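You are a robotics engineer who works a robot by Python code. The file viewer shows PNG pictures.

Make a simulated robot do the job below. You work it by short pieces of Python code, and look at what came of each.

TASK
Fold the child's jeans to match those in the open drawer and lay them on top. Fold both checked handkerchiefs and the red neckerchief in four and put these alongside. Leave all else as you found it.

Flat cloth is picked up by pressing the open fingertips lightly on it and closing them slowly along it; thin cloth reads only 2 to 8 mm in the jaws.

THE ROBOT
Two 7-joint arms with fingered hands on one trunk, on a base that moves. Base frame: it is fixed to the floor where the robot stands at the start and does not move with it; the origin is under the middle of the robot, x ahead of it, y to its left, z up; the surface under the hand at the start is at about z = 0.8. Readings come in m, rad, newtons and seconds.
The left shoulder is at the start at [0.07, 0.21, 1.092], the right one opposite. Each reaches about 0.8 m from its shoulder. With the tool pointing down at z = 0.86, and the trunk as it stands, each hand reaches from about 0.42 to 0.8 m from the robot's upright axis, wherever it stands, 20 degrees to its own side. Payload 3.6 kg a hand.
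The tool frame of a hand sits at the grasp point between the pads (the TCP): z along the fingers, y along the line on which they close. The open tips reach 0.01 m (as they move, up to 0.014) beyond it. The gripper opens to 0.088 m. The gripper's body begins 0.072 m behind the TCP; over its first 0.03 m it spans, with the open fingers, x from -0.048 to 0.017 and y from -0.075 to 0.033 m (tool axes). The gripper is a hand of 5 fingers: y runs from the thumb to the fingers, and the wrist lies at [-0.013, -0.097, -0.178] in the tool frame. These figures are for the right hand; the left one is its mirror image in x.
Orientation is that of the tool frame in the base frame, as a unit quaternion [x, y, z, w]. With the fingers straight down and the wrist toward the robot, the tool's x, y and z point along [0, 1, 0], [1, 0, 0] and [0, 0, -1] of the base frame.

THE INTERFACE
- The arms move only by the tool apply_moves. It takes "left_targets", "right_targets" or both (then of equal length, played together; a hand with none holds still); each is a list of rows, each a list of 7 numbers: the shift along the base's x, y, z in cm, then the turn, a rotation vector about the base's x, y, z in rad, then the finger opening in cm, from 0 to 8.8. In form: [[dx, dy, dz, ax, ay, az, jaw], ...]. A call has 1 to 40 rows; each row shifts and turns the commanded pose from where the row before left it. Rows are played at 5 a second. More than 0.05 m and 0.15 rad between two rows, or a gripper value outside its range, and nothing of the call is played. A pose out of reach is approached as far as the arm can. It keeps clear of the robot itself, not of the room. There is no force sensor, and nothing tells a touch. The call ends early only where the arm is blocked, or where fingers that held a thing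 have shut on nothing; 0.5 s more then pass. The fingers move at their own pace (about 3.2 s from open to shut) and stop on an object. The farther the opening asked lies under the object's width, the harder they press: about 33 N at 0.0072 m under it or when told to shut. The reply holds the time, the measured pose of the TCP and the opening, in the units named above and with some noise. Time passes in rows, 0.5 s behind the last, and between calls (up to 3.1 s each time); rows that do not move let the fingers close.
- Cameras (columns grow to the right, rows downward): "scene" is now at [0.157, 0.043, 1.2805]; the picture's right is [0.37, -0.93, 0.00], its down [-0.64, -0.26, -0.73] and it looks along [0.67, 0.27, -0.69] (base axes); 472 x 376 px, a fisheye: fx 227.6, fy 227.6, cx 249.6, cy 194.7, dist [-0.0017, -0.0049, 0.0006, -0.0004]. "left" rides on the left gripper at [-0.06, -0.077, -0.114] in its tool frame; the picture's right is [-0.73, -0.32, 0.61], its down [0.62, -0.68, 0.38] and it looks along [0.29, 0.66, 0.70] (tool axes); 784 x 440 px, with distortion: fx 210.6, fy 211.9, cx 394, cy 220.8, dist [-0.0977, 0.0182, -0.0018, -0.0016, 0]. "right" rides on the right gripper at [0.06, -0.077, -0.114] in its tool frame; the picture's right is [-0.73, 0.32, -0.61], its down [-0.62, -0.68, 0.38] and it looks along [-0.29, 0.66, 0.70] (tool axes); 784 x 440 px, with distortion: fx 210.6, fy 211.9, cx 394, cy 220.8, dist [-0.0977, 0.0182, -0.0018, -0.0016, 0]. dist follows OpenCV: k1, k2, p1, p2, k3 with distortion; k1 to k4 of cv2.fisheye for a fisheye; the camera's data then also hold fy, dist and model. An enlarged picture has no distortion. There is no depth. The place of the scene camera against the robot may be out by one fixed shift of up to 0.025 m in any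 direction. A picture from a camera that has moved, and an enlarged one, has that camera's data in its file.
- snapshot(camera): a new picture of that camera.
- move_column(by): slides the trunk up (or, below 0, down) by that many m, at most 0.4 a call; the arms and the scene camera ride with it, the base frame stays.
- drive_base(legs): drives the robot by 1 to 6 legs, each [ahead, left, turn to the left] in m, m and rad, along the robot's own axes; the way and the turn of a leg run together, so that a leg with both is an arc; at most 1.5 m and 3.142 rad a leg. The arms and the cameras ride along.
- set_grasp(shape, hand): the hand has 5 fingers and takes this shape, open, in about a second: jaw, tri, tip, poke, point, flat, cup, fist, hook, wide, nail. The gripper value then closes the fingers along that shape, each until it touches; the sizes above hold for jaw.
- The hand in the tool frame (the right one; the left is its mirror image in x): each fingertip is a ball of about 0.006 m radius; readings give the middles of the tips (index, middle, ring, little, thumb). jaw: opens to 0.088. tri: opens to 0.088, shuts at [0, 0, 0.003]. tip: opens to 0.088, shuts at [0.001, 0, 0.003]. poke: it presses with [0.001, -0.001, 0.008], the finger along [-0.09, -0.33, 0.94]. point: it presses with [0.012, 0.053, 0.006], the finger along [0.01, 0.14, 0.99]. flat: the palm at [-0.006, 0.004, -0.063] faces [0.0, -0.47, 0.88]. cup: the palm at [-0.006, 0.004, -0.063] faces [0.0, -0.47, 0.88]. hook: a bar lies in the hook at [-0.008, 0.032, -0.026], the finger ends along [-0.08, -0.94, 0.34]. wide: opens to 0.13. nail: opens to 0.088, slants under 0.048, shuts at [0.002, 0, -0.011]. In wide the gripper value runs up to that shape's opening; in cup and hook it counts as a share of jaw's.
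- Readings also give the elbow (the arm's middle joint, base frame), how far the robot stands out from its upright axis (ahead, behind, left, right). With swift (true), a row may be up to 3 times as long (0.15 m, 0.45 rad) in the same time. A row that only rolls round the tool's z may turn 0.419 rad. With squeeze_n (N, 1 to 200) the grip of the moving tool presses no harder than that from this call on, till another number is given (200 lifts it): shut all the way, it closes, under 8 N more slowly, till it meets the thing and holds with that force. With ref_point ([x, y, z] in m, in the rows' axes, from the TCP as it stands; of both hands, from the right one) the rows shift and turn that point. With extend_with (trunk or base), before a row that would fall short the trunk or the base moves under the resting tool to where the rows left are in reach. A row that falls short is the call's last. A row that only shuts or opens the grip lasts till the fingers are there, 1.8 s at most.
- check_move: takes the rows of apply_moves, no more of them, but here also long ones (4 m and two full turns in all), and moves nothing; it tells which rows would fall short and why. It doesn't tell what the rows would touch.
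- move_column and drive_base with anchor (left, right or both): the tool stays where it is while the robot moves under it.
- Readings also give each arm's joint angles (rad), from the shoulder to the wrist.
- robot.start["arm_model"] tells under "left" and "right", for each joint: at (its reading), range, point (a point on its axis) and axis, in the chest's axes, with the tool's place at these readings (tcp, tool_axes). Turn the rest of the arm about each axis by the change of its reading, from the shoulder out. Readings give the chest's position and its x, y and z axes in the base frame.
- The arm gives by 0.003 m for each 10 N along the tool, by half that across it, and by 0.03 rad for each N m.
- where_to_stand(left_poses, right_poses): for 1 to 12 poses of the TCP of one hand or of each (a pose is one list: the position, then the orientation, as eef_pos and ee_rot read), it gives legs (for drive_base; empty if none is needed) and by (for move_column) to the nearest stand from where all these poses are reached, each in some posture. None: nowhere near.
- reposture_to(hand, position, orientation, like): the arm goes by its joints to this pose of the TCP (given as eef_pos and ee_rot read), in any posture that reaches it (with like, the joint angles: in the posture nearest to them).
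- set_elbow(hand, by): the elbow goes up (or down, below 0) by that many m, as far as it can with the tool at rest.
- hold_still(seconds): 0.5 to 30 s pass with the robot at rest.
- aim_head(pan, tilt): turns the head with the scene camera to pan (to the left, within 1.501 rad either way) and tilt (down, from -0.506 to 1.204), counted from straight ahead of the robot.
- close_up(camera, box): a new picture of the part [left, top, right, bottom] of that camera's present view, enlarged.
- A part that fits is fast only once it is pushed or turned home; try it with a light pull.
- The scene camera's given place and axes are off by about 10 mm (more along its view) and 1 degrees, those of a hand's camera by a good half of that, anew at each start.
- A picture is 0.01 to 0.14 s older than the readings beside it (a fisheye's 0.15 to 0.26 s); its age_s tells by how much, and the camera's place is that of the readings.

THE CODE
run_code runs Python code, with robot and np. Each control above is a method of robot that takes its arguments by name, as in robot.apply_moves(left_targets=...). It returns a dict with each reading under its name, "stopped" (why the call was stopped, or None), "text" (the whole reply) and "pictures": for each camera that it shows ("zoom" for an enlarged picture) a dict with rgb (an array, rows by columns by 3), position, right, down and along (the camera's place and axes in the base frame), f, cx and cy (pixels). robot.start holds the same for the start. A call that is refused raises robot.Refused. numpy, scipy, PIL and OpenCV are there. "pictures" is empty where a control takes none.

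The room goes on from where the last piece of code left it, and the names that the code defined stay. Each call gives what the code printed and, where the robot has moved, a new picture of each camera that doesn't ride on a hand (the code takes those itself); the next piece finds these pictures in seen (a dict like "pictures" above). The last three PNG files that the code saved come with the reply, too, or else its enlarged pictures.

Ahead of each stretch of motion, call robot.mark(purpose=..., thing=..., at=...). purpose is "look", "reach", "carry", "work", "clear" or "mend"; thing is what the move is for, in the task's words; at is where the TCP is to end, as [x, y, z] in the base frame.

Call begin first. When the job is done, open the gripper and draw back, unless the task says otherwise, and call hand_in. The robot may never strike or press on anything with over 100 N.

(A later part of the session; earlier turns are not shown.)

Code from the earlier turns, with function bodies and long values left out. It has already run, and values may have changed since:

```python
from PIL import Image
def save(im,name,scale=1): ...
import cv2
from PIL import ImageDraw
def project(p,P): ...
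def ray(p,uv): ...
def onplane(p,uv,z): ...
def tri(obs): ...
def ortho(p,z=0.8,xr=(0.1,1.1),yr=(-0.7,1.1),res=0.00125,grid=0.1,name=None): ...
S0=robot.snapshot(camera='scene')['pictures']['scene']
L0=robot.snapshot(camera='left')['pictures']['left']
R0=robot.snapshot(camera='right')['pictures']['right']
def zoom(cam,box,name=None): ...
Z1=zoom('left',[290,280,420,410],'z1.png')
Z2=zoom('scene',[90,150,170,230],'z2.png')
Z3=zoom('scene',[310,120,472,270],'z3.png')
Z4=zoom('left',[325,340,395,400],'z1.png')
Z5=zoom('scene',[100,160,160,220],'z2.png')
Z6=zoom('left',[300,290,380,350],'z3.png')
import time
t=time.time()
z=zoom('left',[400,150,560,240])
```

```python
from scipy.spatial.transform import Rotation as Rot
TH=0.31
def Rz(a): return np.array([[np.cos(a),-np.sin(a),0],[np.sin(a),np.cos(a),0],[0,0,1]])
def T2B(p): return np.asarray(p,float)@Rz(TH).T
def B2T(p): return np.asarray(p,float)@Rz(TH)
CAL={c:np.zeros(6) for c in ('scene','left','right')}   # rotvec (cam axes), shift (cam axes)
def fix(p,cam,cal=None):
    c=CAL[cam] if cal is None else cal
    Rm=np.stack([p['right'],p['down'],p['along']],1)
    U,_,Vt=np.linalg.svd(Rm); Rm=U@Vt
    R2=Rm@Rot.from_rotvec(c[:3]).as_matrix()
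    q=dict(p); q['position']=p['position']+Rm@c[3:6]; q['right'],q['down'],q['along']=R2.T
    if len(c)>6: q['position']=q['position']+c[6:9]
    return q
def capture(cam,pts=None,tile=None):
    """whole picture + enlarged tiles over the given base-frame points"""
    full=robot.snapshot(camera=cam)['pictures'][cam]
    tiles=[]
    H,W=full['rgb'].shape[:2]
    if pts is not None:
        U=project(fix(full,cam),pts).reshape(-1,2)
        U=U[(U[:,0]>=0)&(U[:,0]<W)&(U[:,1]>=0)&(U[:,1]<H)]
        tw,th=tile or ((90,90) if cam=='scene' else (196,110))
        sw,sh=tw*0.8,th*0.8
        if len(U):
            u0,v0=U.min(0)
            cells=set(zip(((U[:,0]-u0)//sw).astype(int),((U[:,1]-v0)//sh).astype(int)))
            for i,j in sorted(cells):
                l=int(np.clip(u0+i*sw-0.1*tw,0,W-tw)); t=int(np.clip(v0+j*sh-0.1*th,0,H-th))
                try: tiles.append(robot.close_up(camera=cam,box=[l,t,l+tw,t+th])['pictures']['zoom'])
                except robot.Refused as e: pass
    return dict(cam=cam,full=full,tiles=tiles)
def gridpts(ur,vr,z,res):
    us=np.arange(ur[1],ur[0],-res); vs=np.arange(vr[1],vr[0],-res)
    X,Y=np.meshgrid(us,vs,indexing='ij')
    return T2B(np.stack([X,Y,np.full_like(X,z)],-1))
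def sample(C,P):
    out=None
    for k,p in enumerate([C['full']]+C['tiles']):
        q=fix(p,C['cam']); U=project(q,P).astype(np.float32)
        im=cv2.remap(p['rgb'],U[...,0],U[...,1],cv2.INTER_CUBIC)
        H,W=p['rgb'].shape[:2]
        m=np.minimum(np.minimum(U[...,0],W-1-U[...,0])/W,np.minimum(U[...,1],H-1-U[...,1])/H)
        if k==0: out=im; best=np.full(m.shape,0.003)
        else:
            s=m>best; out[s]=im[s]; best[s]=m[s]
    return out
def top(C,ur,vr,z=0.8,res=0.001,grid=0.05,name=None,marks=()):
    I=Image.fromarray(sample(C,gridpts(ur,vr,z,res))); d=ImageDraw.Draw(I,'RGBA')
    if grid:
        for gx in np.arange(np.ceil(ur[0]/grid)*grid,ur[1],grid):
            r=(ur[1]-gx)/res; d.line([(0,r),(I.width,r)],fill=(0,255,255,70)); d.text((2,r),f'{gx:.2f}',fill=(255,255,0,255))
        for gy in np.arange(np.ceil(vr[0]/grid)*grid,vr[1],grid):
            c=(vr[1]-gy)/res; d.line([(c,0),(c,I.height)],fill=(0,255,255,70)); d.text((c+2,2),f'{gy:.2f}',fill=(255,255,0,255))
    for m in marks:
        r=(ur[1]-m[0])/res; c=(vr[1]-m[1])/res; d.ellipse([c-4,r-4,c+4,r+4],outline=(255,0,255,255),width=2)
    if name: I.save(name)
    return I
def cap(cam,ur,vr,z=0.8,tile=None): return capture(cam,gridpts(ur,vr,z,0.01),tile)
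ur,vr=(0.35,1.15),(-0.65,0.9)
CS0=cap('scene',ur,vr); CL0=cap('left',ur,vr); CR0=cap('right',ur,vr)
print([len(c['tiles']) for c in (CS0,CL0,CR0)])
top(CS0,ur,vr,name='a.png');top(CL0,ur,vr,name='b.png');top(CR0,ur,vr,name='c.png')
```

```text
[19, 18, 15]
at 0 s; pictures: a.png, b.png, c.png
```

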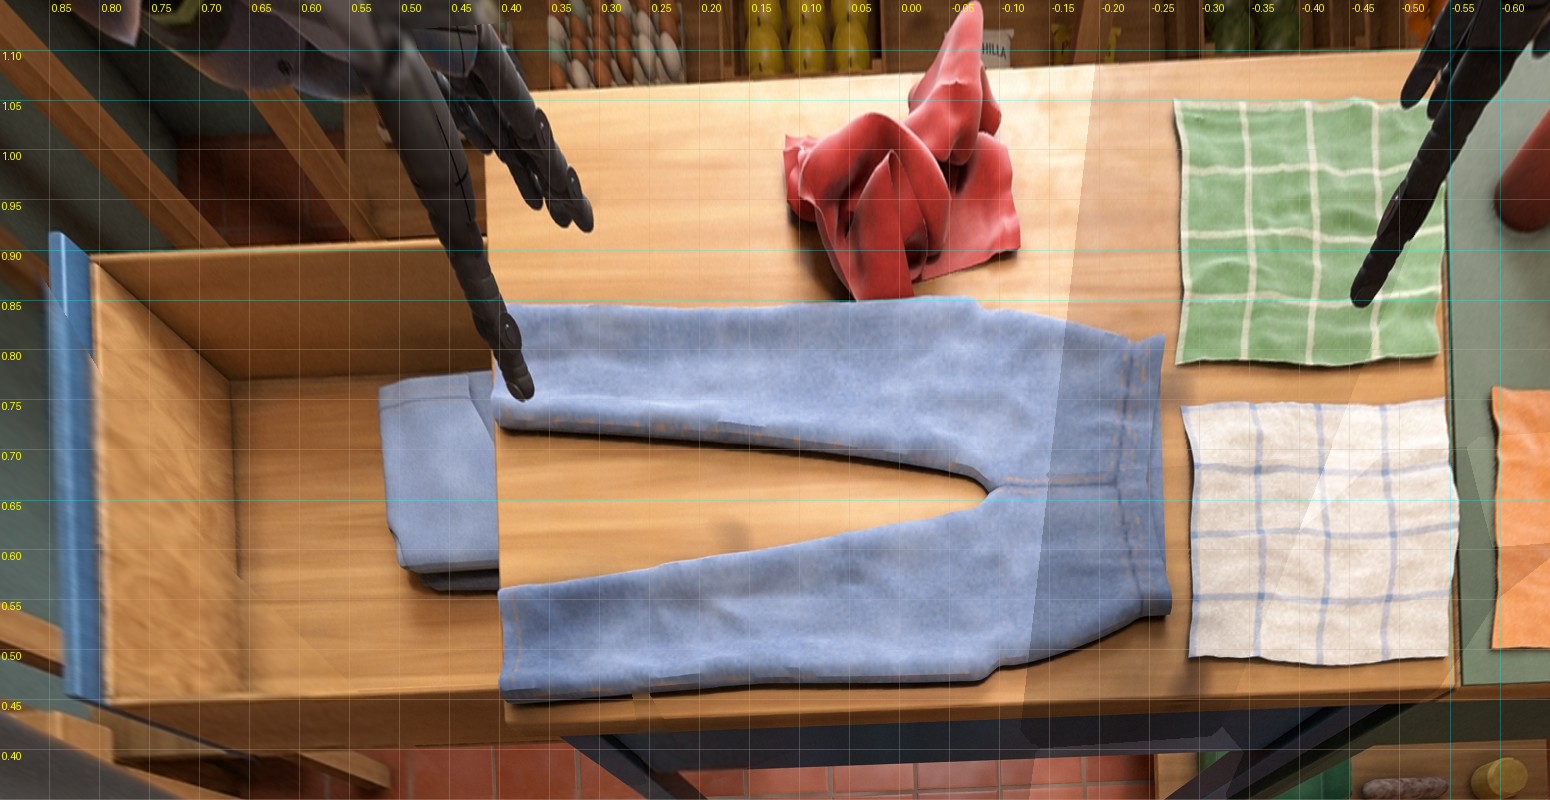

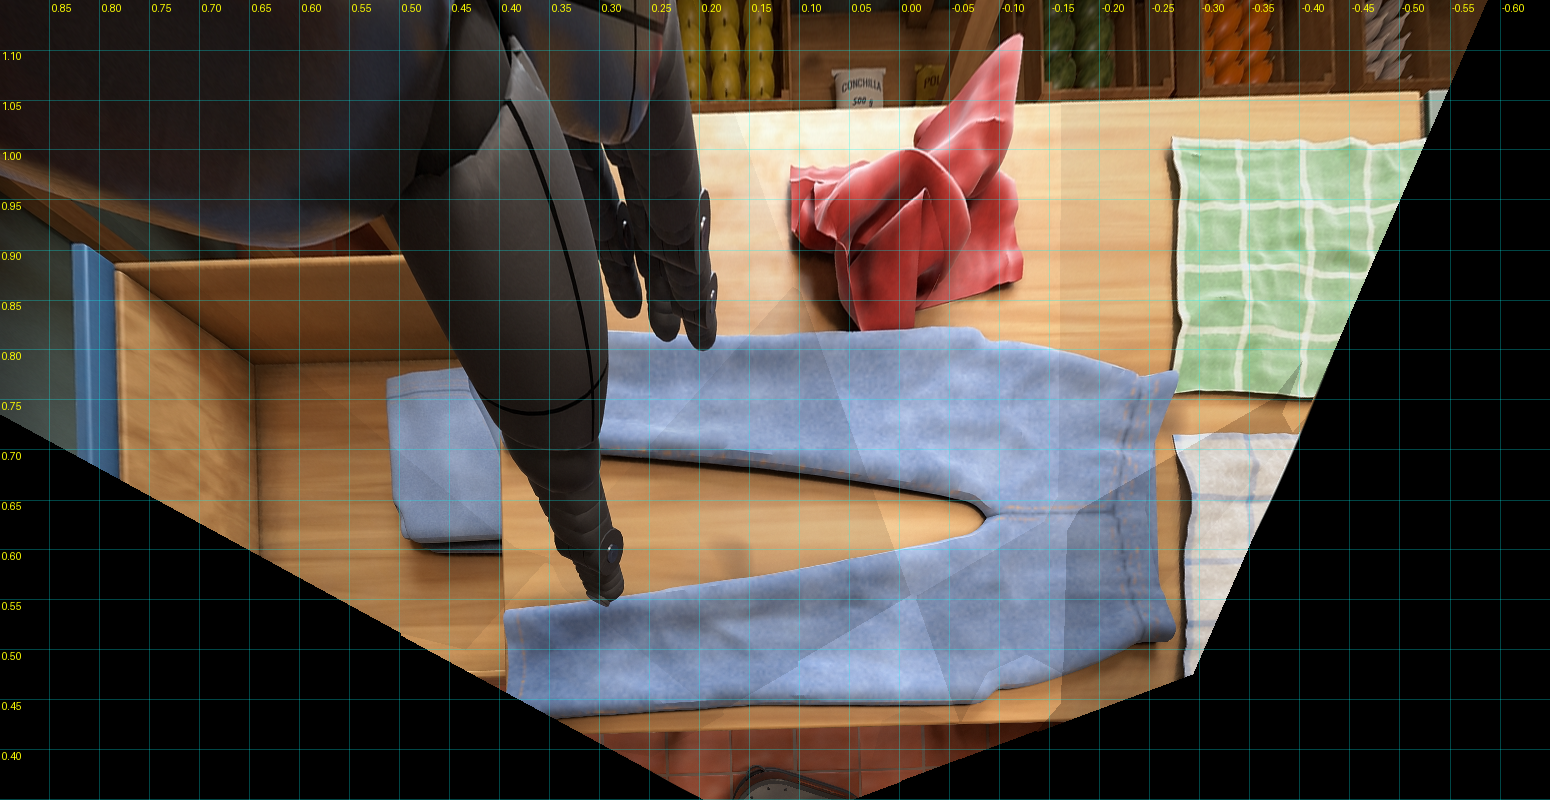

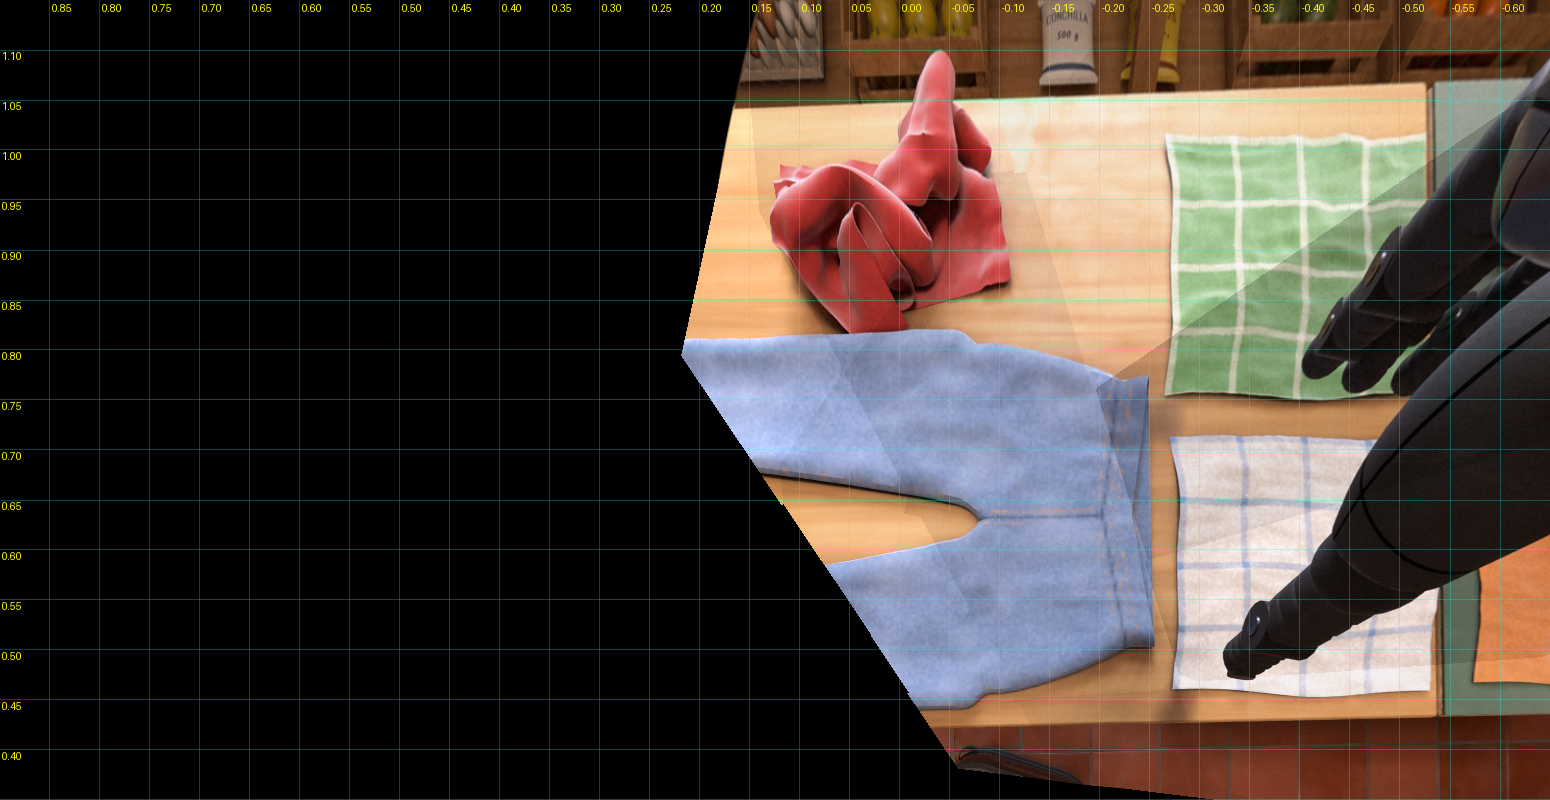

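```python
from scipy.optimize import least_squares
def px2P(px,ur,vr,z=0.8,res=0.001):
    return T2B([ur[1]-px[1]*res, vr[1]-px[0]*res, z])
def mkobs(C,P):
    """direction in the camera's frame that the map point P stands for (with present calibration)"""
    q=fix(C['full'],C['cam']); d=np.asarray(P)-q['position']; d/=np.linalg.norm(d)
    return (C['cam'],{k:v for k,v in C['full'].items() if k!='rgb'},np.array([d@q['right'],d@q['down'],d@q['along']]))
picks={
'g_nl':((1176,364),None,(1165,395),0.803),
'g_fl':((1174,99),(1172,137),(1165,133),0.803),
'w_fl':((1181,406),(1173,435),(1170,437),0.803),
'w_nl':((1188,656),None,(1173,688),0.803),
'r_c':((1020,248),(1023,279),(1011,281),None),
't_fr':(None,(1419,92),(1426,84),0.8),
't_nr':((1455,688),None,(1436,716),0.8),
'g11':((1246,170),(1242,206),(1239,203),0.803),
'g23':((1314,302),(1307,335),(1300,337),0.803),
'w11':((1258,470),(1253,497),(1245,502),0.803),
'w12':((1260,535),(1255,562),(1246,567),0.803),
'r_loop':((893,150),(924,188),(857,203),None),
'r_peak':((970,0),(1020,34),(940,50),None),
'ref_fl':((379,386),(387,379),None,None),
'ref_notch':((389,521),(399,508),None,None),
'ref_nl':((397,565),(402,538),None,None),
'dr_floor_fl':((232,380),(254,364),None,None),
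'dr_top_fl':((96,266),(121,270),None,None),
'cuff':((499,592),(505,610),None,None),
'seam':((1116,484),(1116,514),(1103,515),None),
}
PTS={}
for k,(a,b,c,z) in picks.items():
    o=[mkobs(C,px2P(px,ur,vr)) for C,px in ((CS0,a),(CL0,b),(CR0,c)) if px is not None]
    PTS[k]=dict(obs=o,dz=None if z is None else z-0.8)
# fingertips as the cameras see them
def tips(r,hand):
    Rm=Rot.from_quat(r[hand+'_ee_rot']).as_matrix()
    return np.array(r[hand+'_eef_pos'])+np.array(r[hand+'_fingertips'])@Rm.T
r0=robot.snapshot(camera='scene')
def tipview(cam,hand,r,half):
    full=robot.snapshot(camera=cam)['pictures'][cam]
    P=tips(r,hand); U=project(fix(full,cam),P); c=(U.min(0)+U.max(0))/2
    z=zoom(cam,[int(c[0]-half[0]),int(c[1]-half[1]),int(c[0]+half[0]),int(c[1]+half[1])])
    q=fix(z,cam); U=project(q,P); s=2
    I=Image.fromarray(z['rgb']).resize((z['rgb'].shape[1]*s,z['rgb'].shape[0]*s),Image.LANCZOS)
    I=I.point(lambda x:255*(x/255)**0.6)
    d=ImageDraw.Draw(I)
    for u,p in zip(U,P):
        rad=0.006*z['f']/((p-q['position'])@q['along'])*s; u=(u+0.5)*s
        d.ellipse([u[0]-rad,u[1]-rad,u[0]+rad,u[1]+rad],outline=(0,255,0))
    return z,I,P,U
tv={}
tv['sl']=tipview('scene','left',robot.start,(35,35)); tv['sr']=tipview('scene','right',robot.start,(35,35))
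tv['ll']=tipview('left','left',robot.start,(140,90)); tv['rr']=tipview('right','right',robot.start,(140,90))
I=Image.new('RGB',(1888,944)); I.paste(tv['sl'][1],(0,0)); I.paste(tv['sr'][1],(944,0)); I.save('a.png')
tv['ll'][1].save('b.png'); tv['rr'][1].save('c.png')
for k in tv: print(k,(tv[k][3]*2).round())
```

```text
sl [[696. 425.]
 [642. 413.]
 [581. 384.]
 [501. 304.]
 [343. 703.]]
sr [[297. 409.]
 [364. 419.]
 [433. 423.]
 [535. 372.]
 [347. 649.]]
ll [[ 805.  147.]
 [ 757.  190.]
 [ 695.  228.]
 [ 585.  247.]
 [1004.  703.]]
rr [[756. 147.]
 [811. 189.]
 [865. 229.]
 [976. 246.]
 [565. 697.]]
at 0 s; pictures: a.png, b.png, c.png
```

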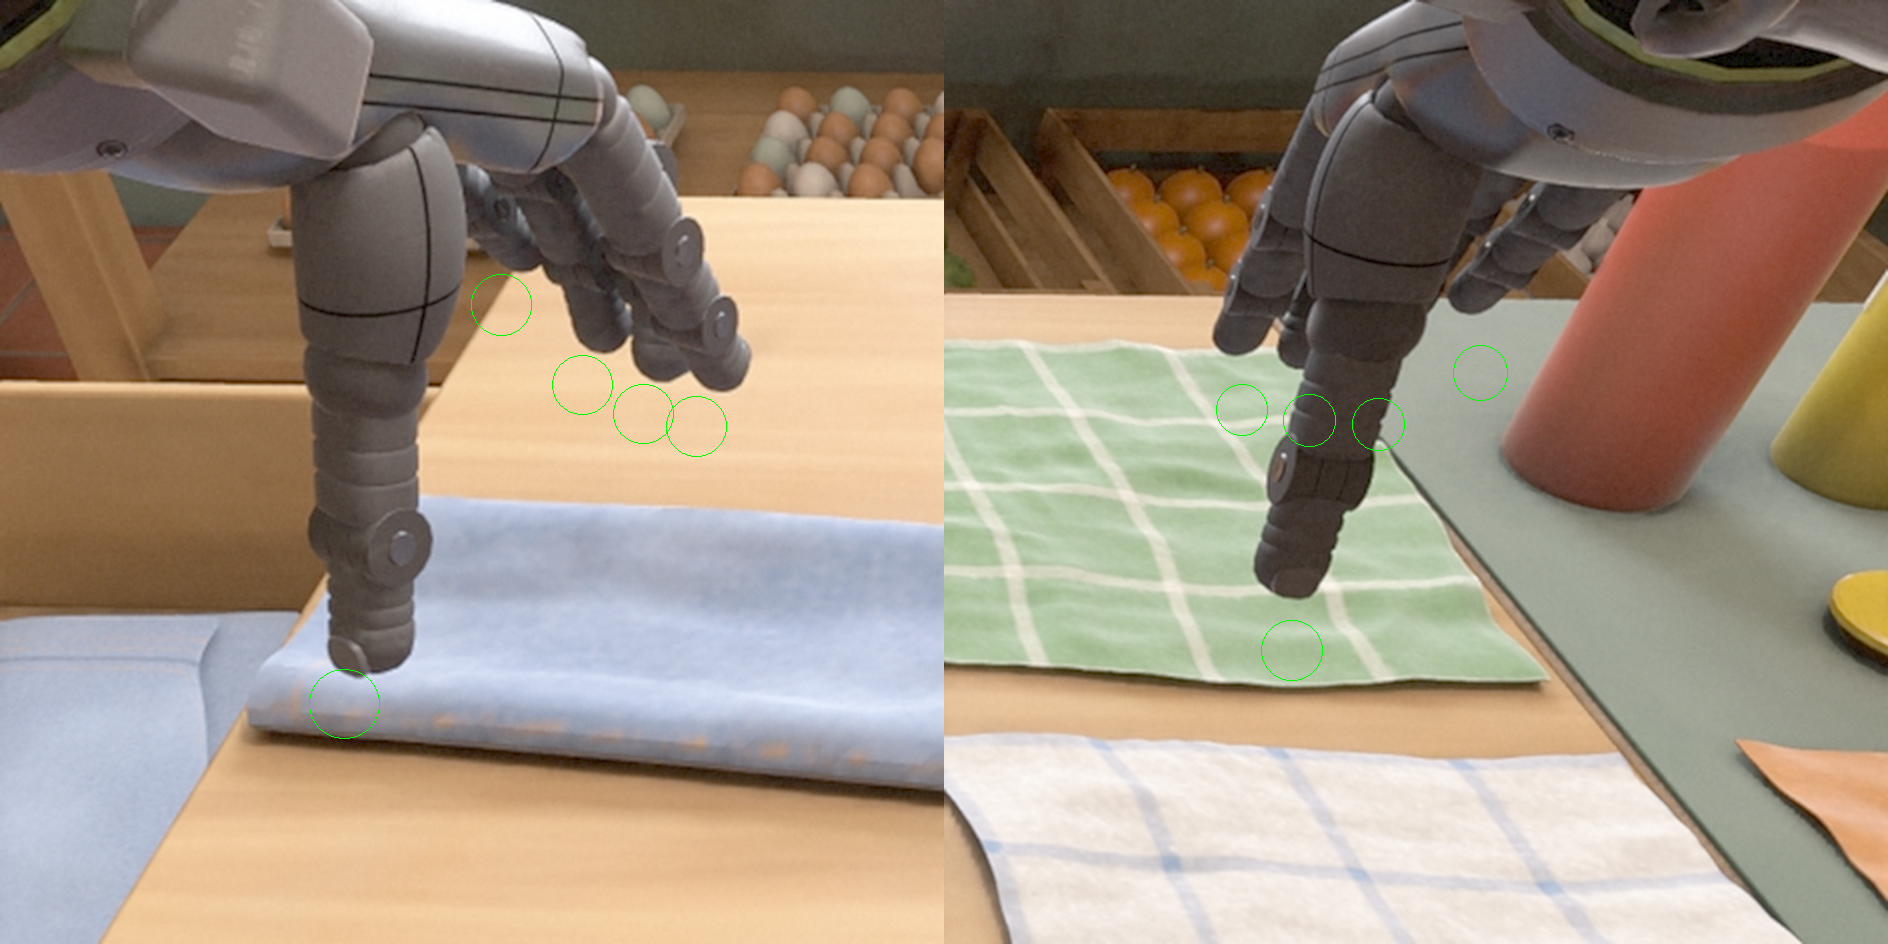

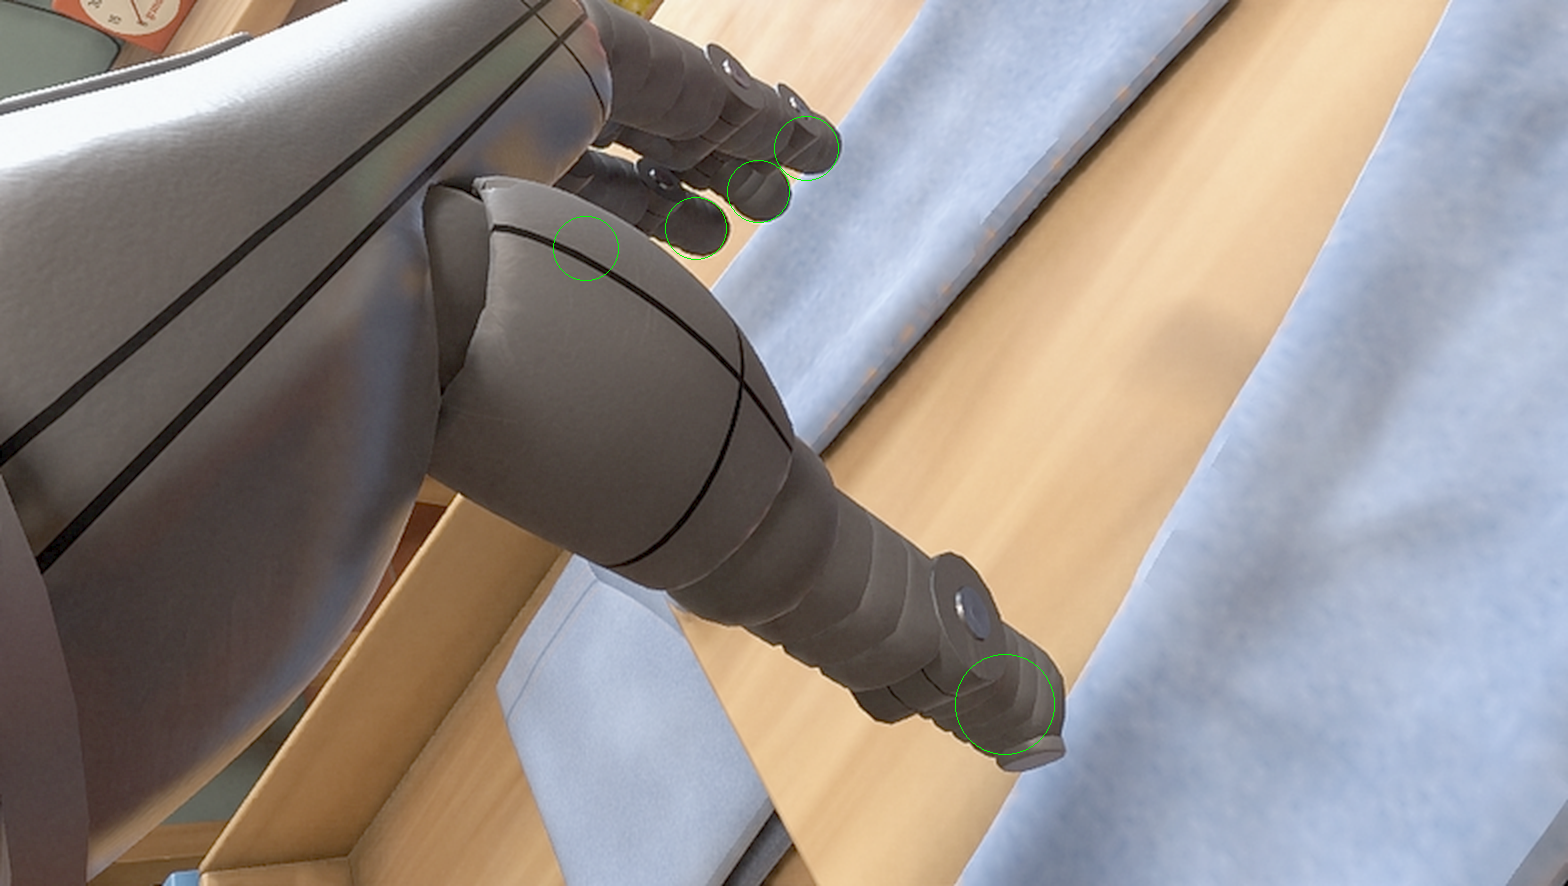

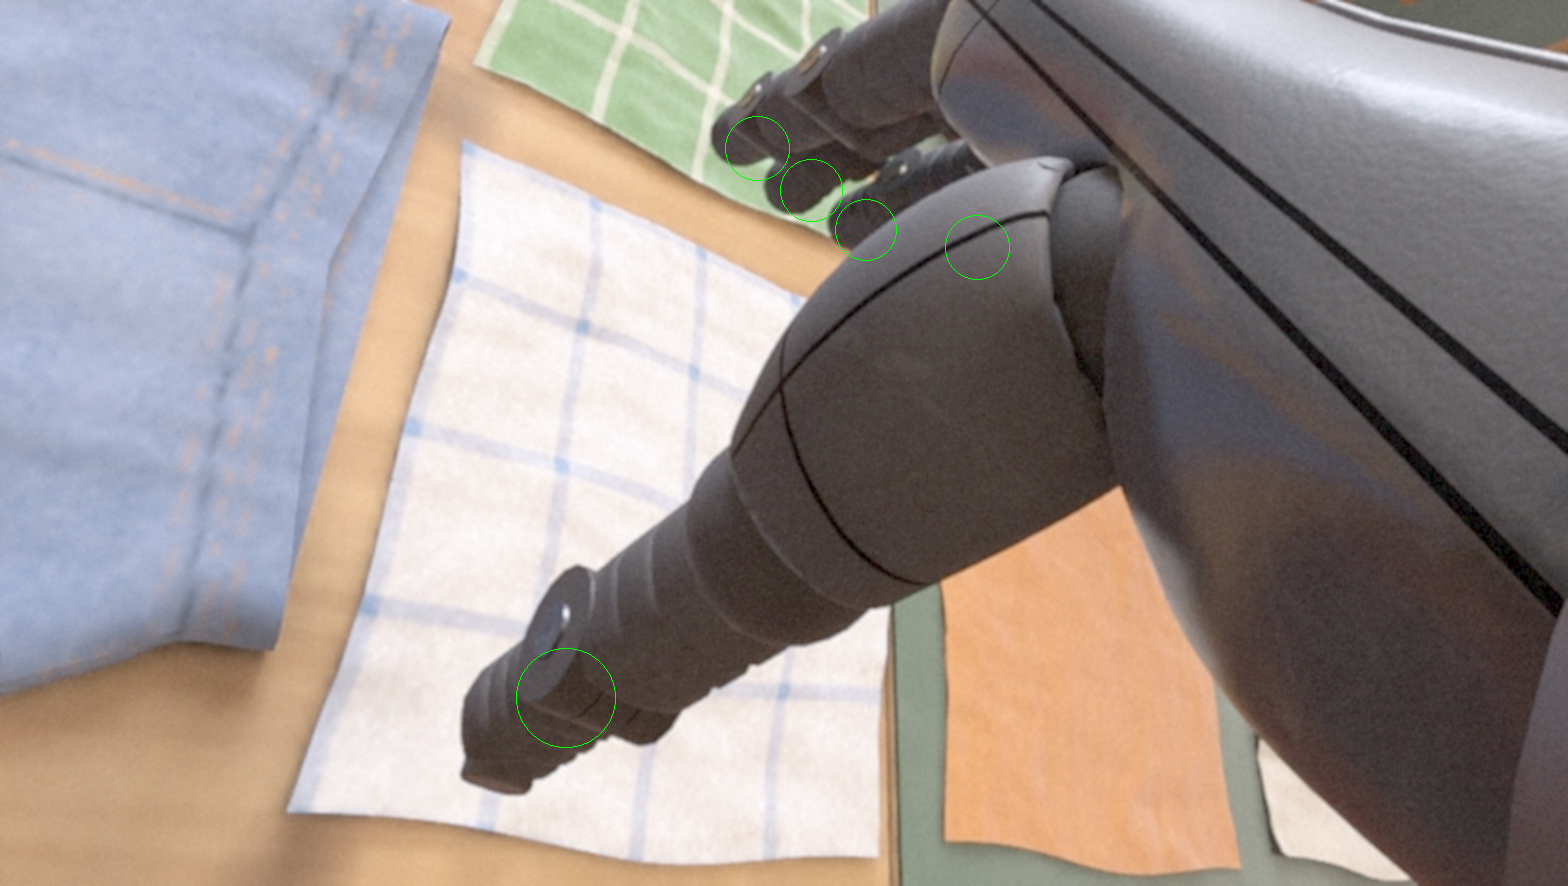

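```python
def camdir(p,uv):
    D=ray(p,uv); return np.array([D@p['right'],D@p['down'],D@p['along']])
def pxobs(cam,p,uv): return (cam,{k:v for k,v in p.items() if k!='rgb'},camdir(p,uv))
KNOWN=[]
tp={'sl':('scene',{0:(720,362),1:(660,352),2:(599,322),3:(517,241),4:(371,634)}),
    'sr':('scene',{0:(295,329),1:(361,342),3:(532,288),4:(348,562)}),
    'll':('left',{0:(808,143),1:(760,191),2:(698,225),4:(1011,704)}),
    'rr':('right',{0:(743,133),1:(795,181),2:(859,222),4:(514,722)})}
for k,(cam,d) in tp.items():
    for i,uv in d.items():
        KNOWN.append((pxobs(cam,tv[k][0],np.array(uv)/2-0.5),tv[k][2][i],0.0008))
def oray(o,cal):
    cam,p,d=o; q=fix(p,cam,cal[cam]); D=d[0]*q['right']+d[1]*q['down']+d[2]*q['along']
    return q['position'],D/np.linalg.norm(D)
def otri(obs,cal=None):
    cal=cal or CAL
    A=np.zeros((3,3)); b=np.zeros(3)
    for o in obs:
        c,D=oray(o,cal); M=np.eye(3)-np.outer(D,D); A+=M; b+=M@c
    return np.linalg.solve(A,b)
def BA(PTS,KNOWN,sig=0.0015,verbose=True,z0prior=(0.8,0.02)):
    names=list(PTS)
    def unpack(x): return {'scene':x[0:6],'left':x[6:12],'right':x[12:18]},x[18]
    def res(x,ret=False):
        cal,z0=unpack(x); r=[]; out={}
        r+=list(cal['scene'][:3]/0.017)+list(cal['scene'][3:]/0.018)
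        for h in('left','right'): r+=list(cal[h][:3]/0.009)+list(cal[h][3:]/0.005)
        r.append((z0-z0prior[0])/z0prior[1])
        for n in names:
            rays=[oray(o,cal) for o in PTS[n]['obs']]
            A=np.zeros((3,3)); b=np.zeros(3)
            for c,D in rays:
                M=np.eye(3)-np.outer(D,D); A+=M; b+=M@c
            dz=PTS[n]['dz']; w=(sig/0.002)**2
            if dz is not None: A[2,2]+=w; b[2]+=w*(z0+dz)
            X=np.linalg.solve(A,b); e=[]
            for c,D in rays:
                v=np.cross(X-c,D); r+=list(v/sig); e.append(np.linalg.norm(v))
            if dz is not None: r.append((X[2]-z0-dz)/0.002)
            out[n]=(X,e)
        for o,P,s in KNOWN:
            c,D=oray(o,cal); r+=list(np.cross(P-c,D)/s)
        return out if ret else np.array(r)
    x0=np.r_[CAL['scene'],CAL['left'],CAL['right'],0.8]
    s=least_squares(res,x0,loss='soft_l1')
    cal,z0=unpack(s.x); cov=np.linalg.inv(s.jac.T@s.jac)
    out=res(s.x,True)
    if verbose:
        print('z0',z0,'+-',cov[18,18]**.5,'cost',s.cost)
        for c in cal: print(c,cal[c].round(4))
    return cal,z0,out
cal,Z0,out=BA(PTS,KNOWN)
CAL.update(cal)
TH=0.33
for n,(X,e) in out.items(): print(n,B2T(X).round(3),(np.array(e)*1000).round(1))
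ur,vr=(0.35,1.15),(-0.65,0.9)
top(CS0,ur,vr,z=Z0,name='a.png');top(CL0,ur,vr,z=Z0,name='b.png');top(CR0,ur,vr,z=Z0,name='c.png')
```

```text
z0 0.7963601365501607 +- 0.002605599284953951 cost 16.71769597823932
scene [-0.0037  0.0055  0.0144 -0.0067  0.0139 -0.0043]
left [-0.0001  0.0007  0.0044 -0.0005  0.0006 -0.    ]
right [-0.0017 -0.0076  0.0007  0.0048  0.0016  0.0087]
g_nl [ 0.748 -0.285  0.799] [0.2 0.2]
g_fl [ 1.003 -0.29   0.8  ] [0.6 0.5 1.1]
w_fl [ 0.708 -0.289  0.798] [0.3 1.1 0.7]
w_nl [ 0.46  -0.286  0.801] [1.4 1.3]
r_c [ 0.86  -0.135  0.804] [0.2 0.4 0.6]
t_fr [ 1.051 -0.548  0.795] [1.2 0.7]
t_nr [ 0.425 -0.55   0.795] [1.  1.1]
g11 [ 0.934 -0.36   0.799] [0.7 0.3 0.8]
g23 [ 0.802 -0.419  0.8  ] [1.1 0.5 1.2]
w11 [ 0.642 -0.361  0.8  ] [0.4 1.2 0.7]
w12 [ 0.577 -0.361  0.8  ] [0.4 1.  0.5]
r_loop [ 0.877 -0.013  0.851] [1.6 1.  1. ]
r_peak [ 0.988 -0.086  0.859] [2.5 1.2 1.4]
ref_fl [0.888 0.607 0.699] [0. 0.]
ref_notch [0.707 0.579 0.717] [1.9 1.9]
ref_nl [0.686 0.607 0.685] [0.4 0.4]
dr_floor_fl [0.953 0.837 0.661] [0.7 0.7]
dr_top_fl [0.981 0.875 0.741] [0.5 0.5]
cuff [0.547 0.383 0.805] [0.7 0.7]
seam [ 0.628 -0.22   0.805] [0.5 1.1 1.1]
at 0 s; pictures: a.png, b.png, c.png
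```

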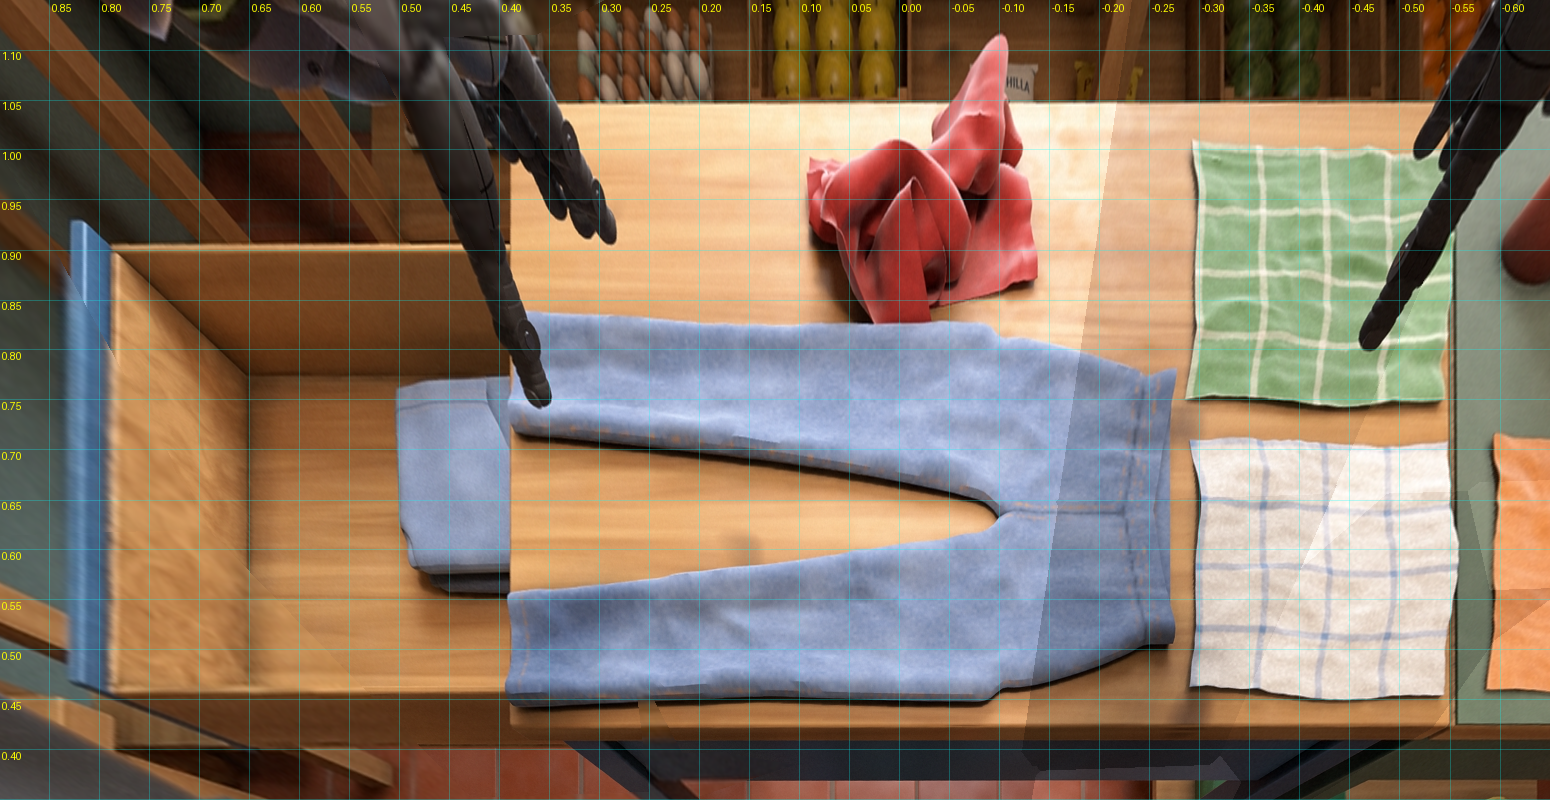

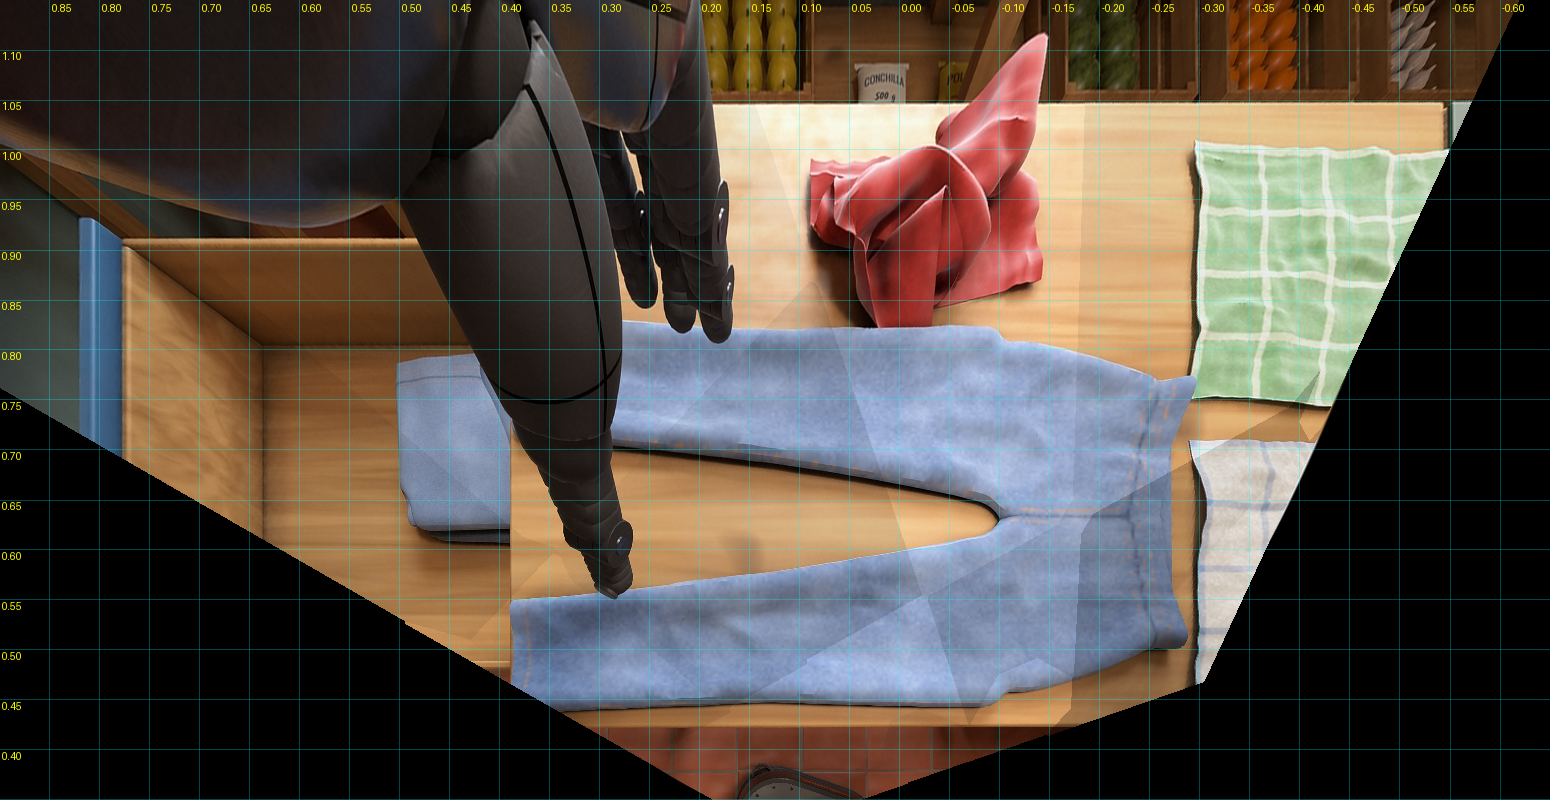

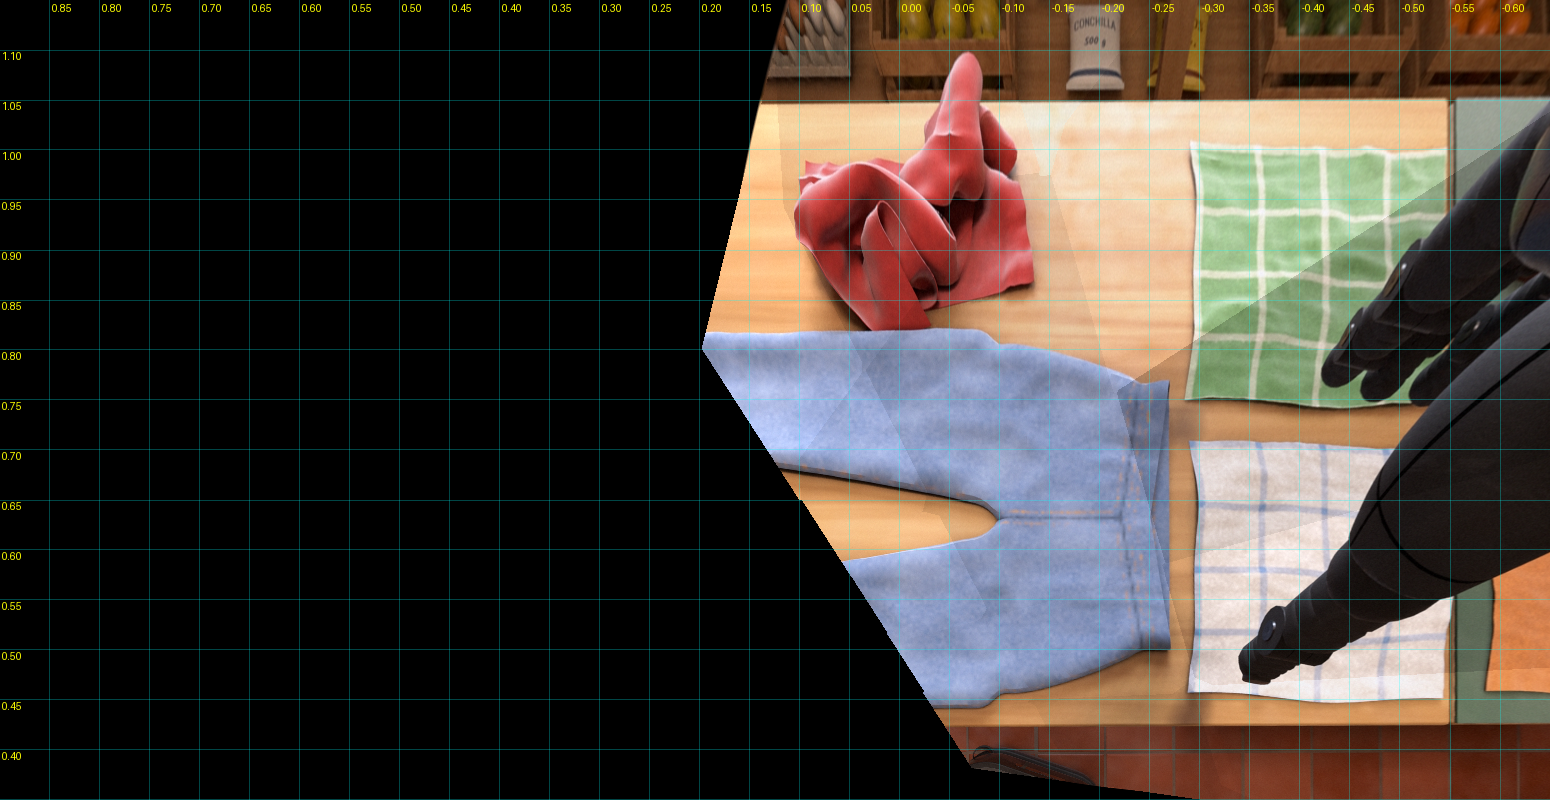

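```python
Za=zoom('left',[590,280,784,440],'a.png')
Zb=zoom('right',[0,340,240,440],'b.png')
Zc=zoom('scene',[10,150,130,320],'c.png')
save(Zc['rgb'],'c.png',2)
for z in (0.3,0.35,0.4,0.45,0.5):
    print(z,onplane(fix(S0,'scene'),(230,356),z).round(3),onplane(fix(L0,'left'),(632,360),z).round(3),onplane(fix(R0,'right'),(60,408),z).round(3),onplane(fix(R0,'right'),(196,432),z).round(3))
for nm,uv in dict(legL=(190,321),legR=(342,322)).items(): print(nm,B2T(onplane(fix(S0,'scene'),uv,0)).round(3))
```

```text
0.3 [0.201 0.157 0.3  ] [0.237 0.206 0.3  ] [0.273 0.133 0.3  ] [ 0.277 -0.12   0.3  ]
0.35 [0.198 0.151 0.35 ] [0.245 0.211 0.35 ] [0.286 0.124 0.35 ] [ 0.291 -0.114  0.35 ]
0.4 [0.195 0.146 0.4  ] [0.253 0.216 0.4  ] [0.3   0.116 0.4  ] [ 0.305 -0.108  0.4  ]
0.45 [0.192 0.14  0.45 ] [0.262 0.221 0.45 ] [0.314 0.107 0.45 ] [ 0.318 -0.102  0.45 ]
0.5 [0.189 0.134 0.5  ] [0.27  0.226 0.5  ] [0.328 0.098 0.5  ] [ 0.332 -0.096  0.5  ]
legL [0.451 0.349 0.   ]
legR [ 0.45  -0.511  0.   ]
at 0 s; pictures: a.png, b.png, c.png
```

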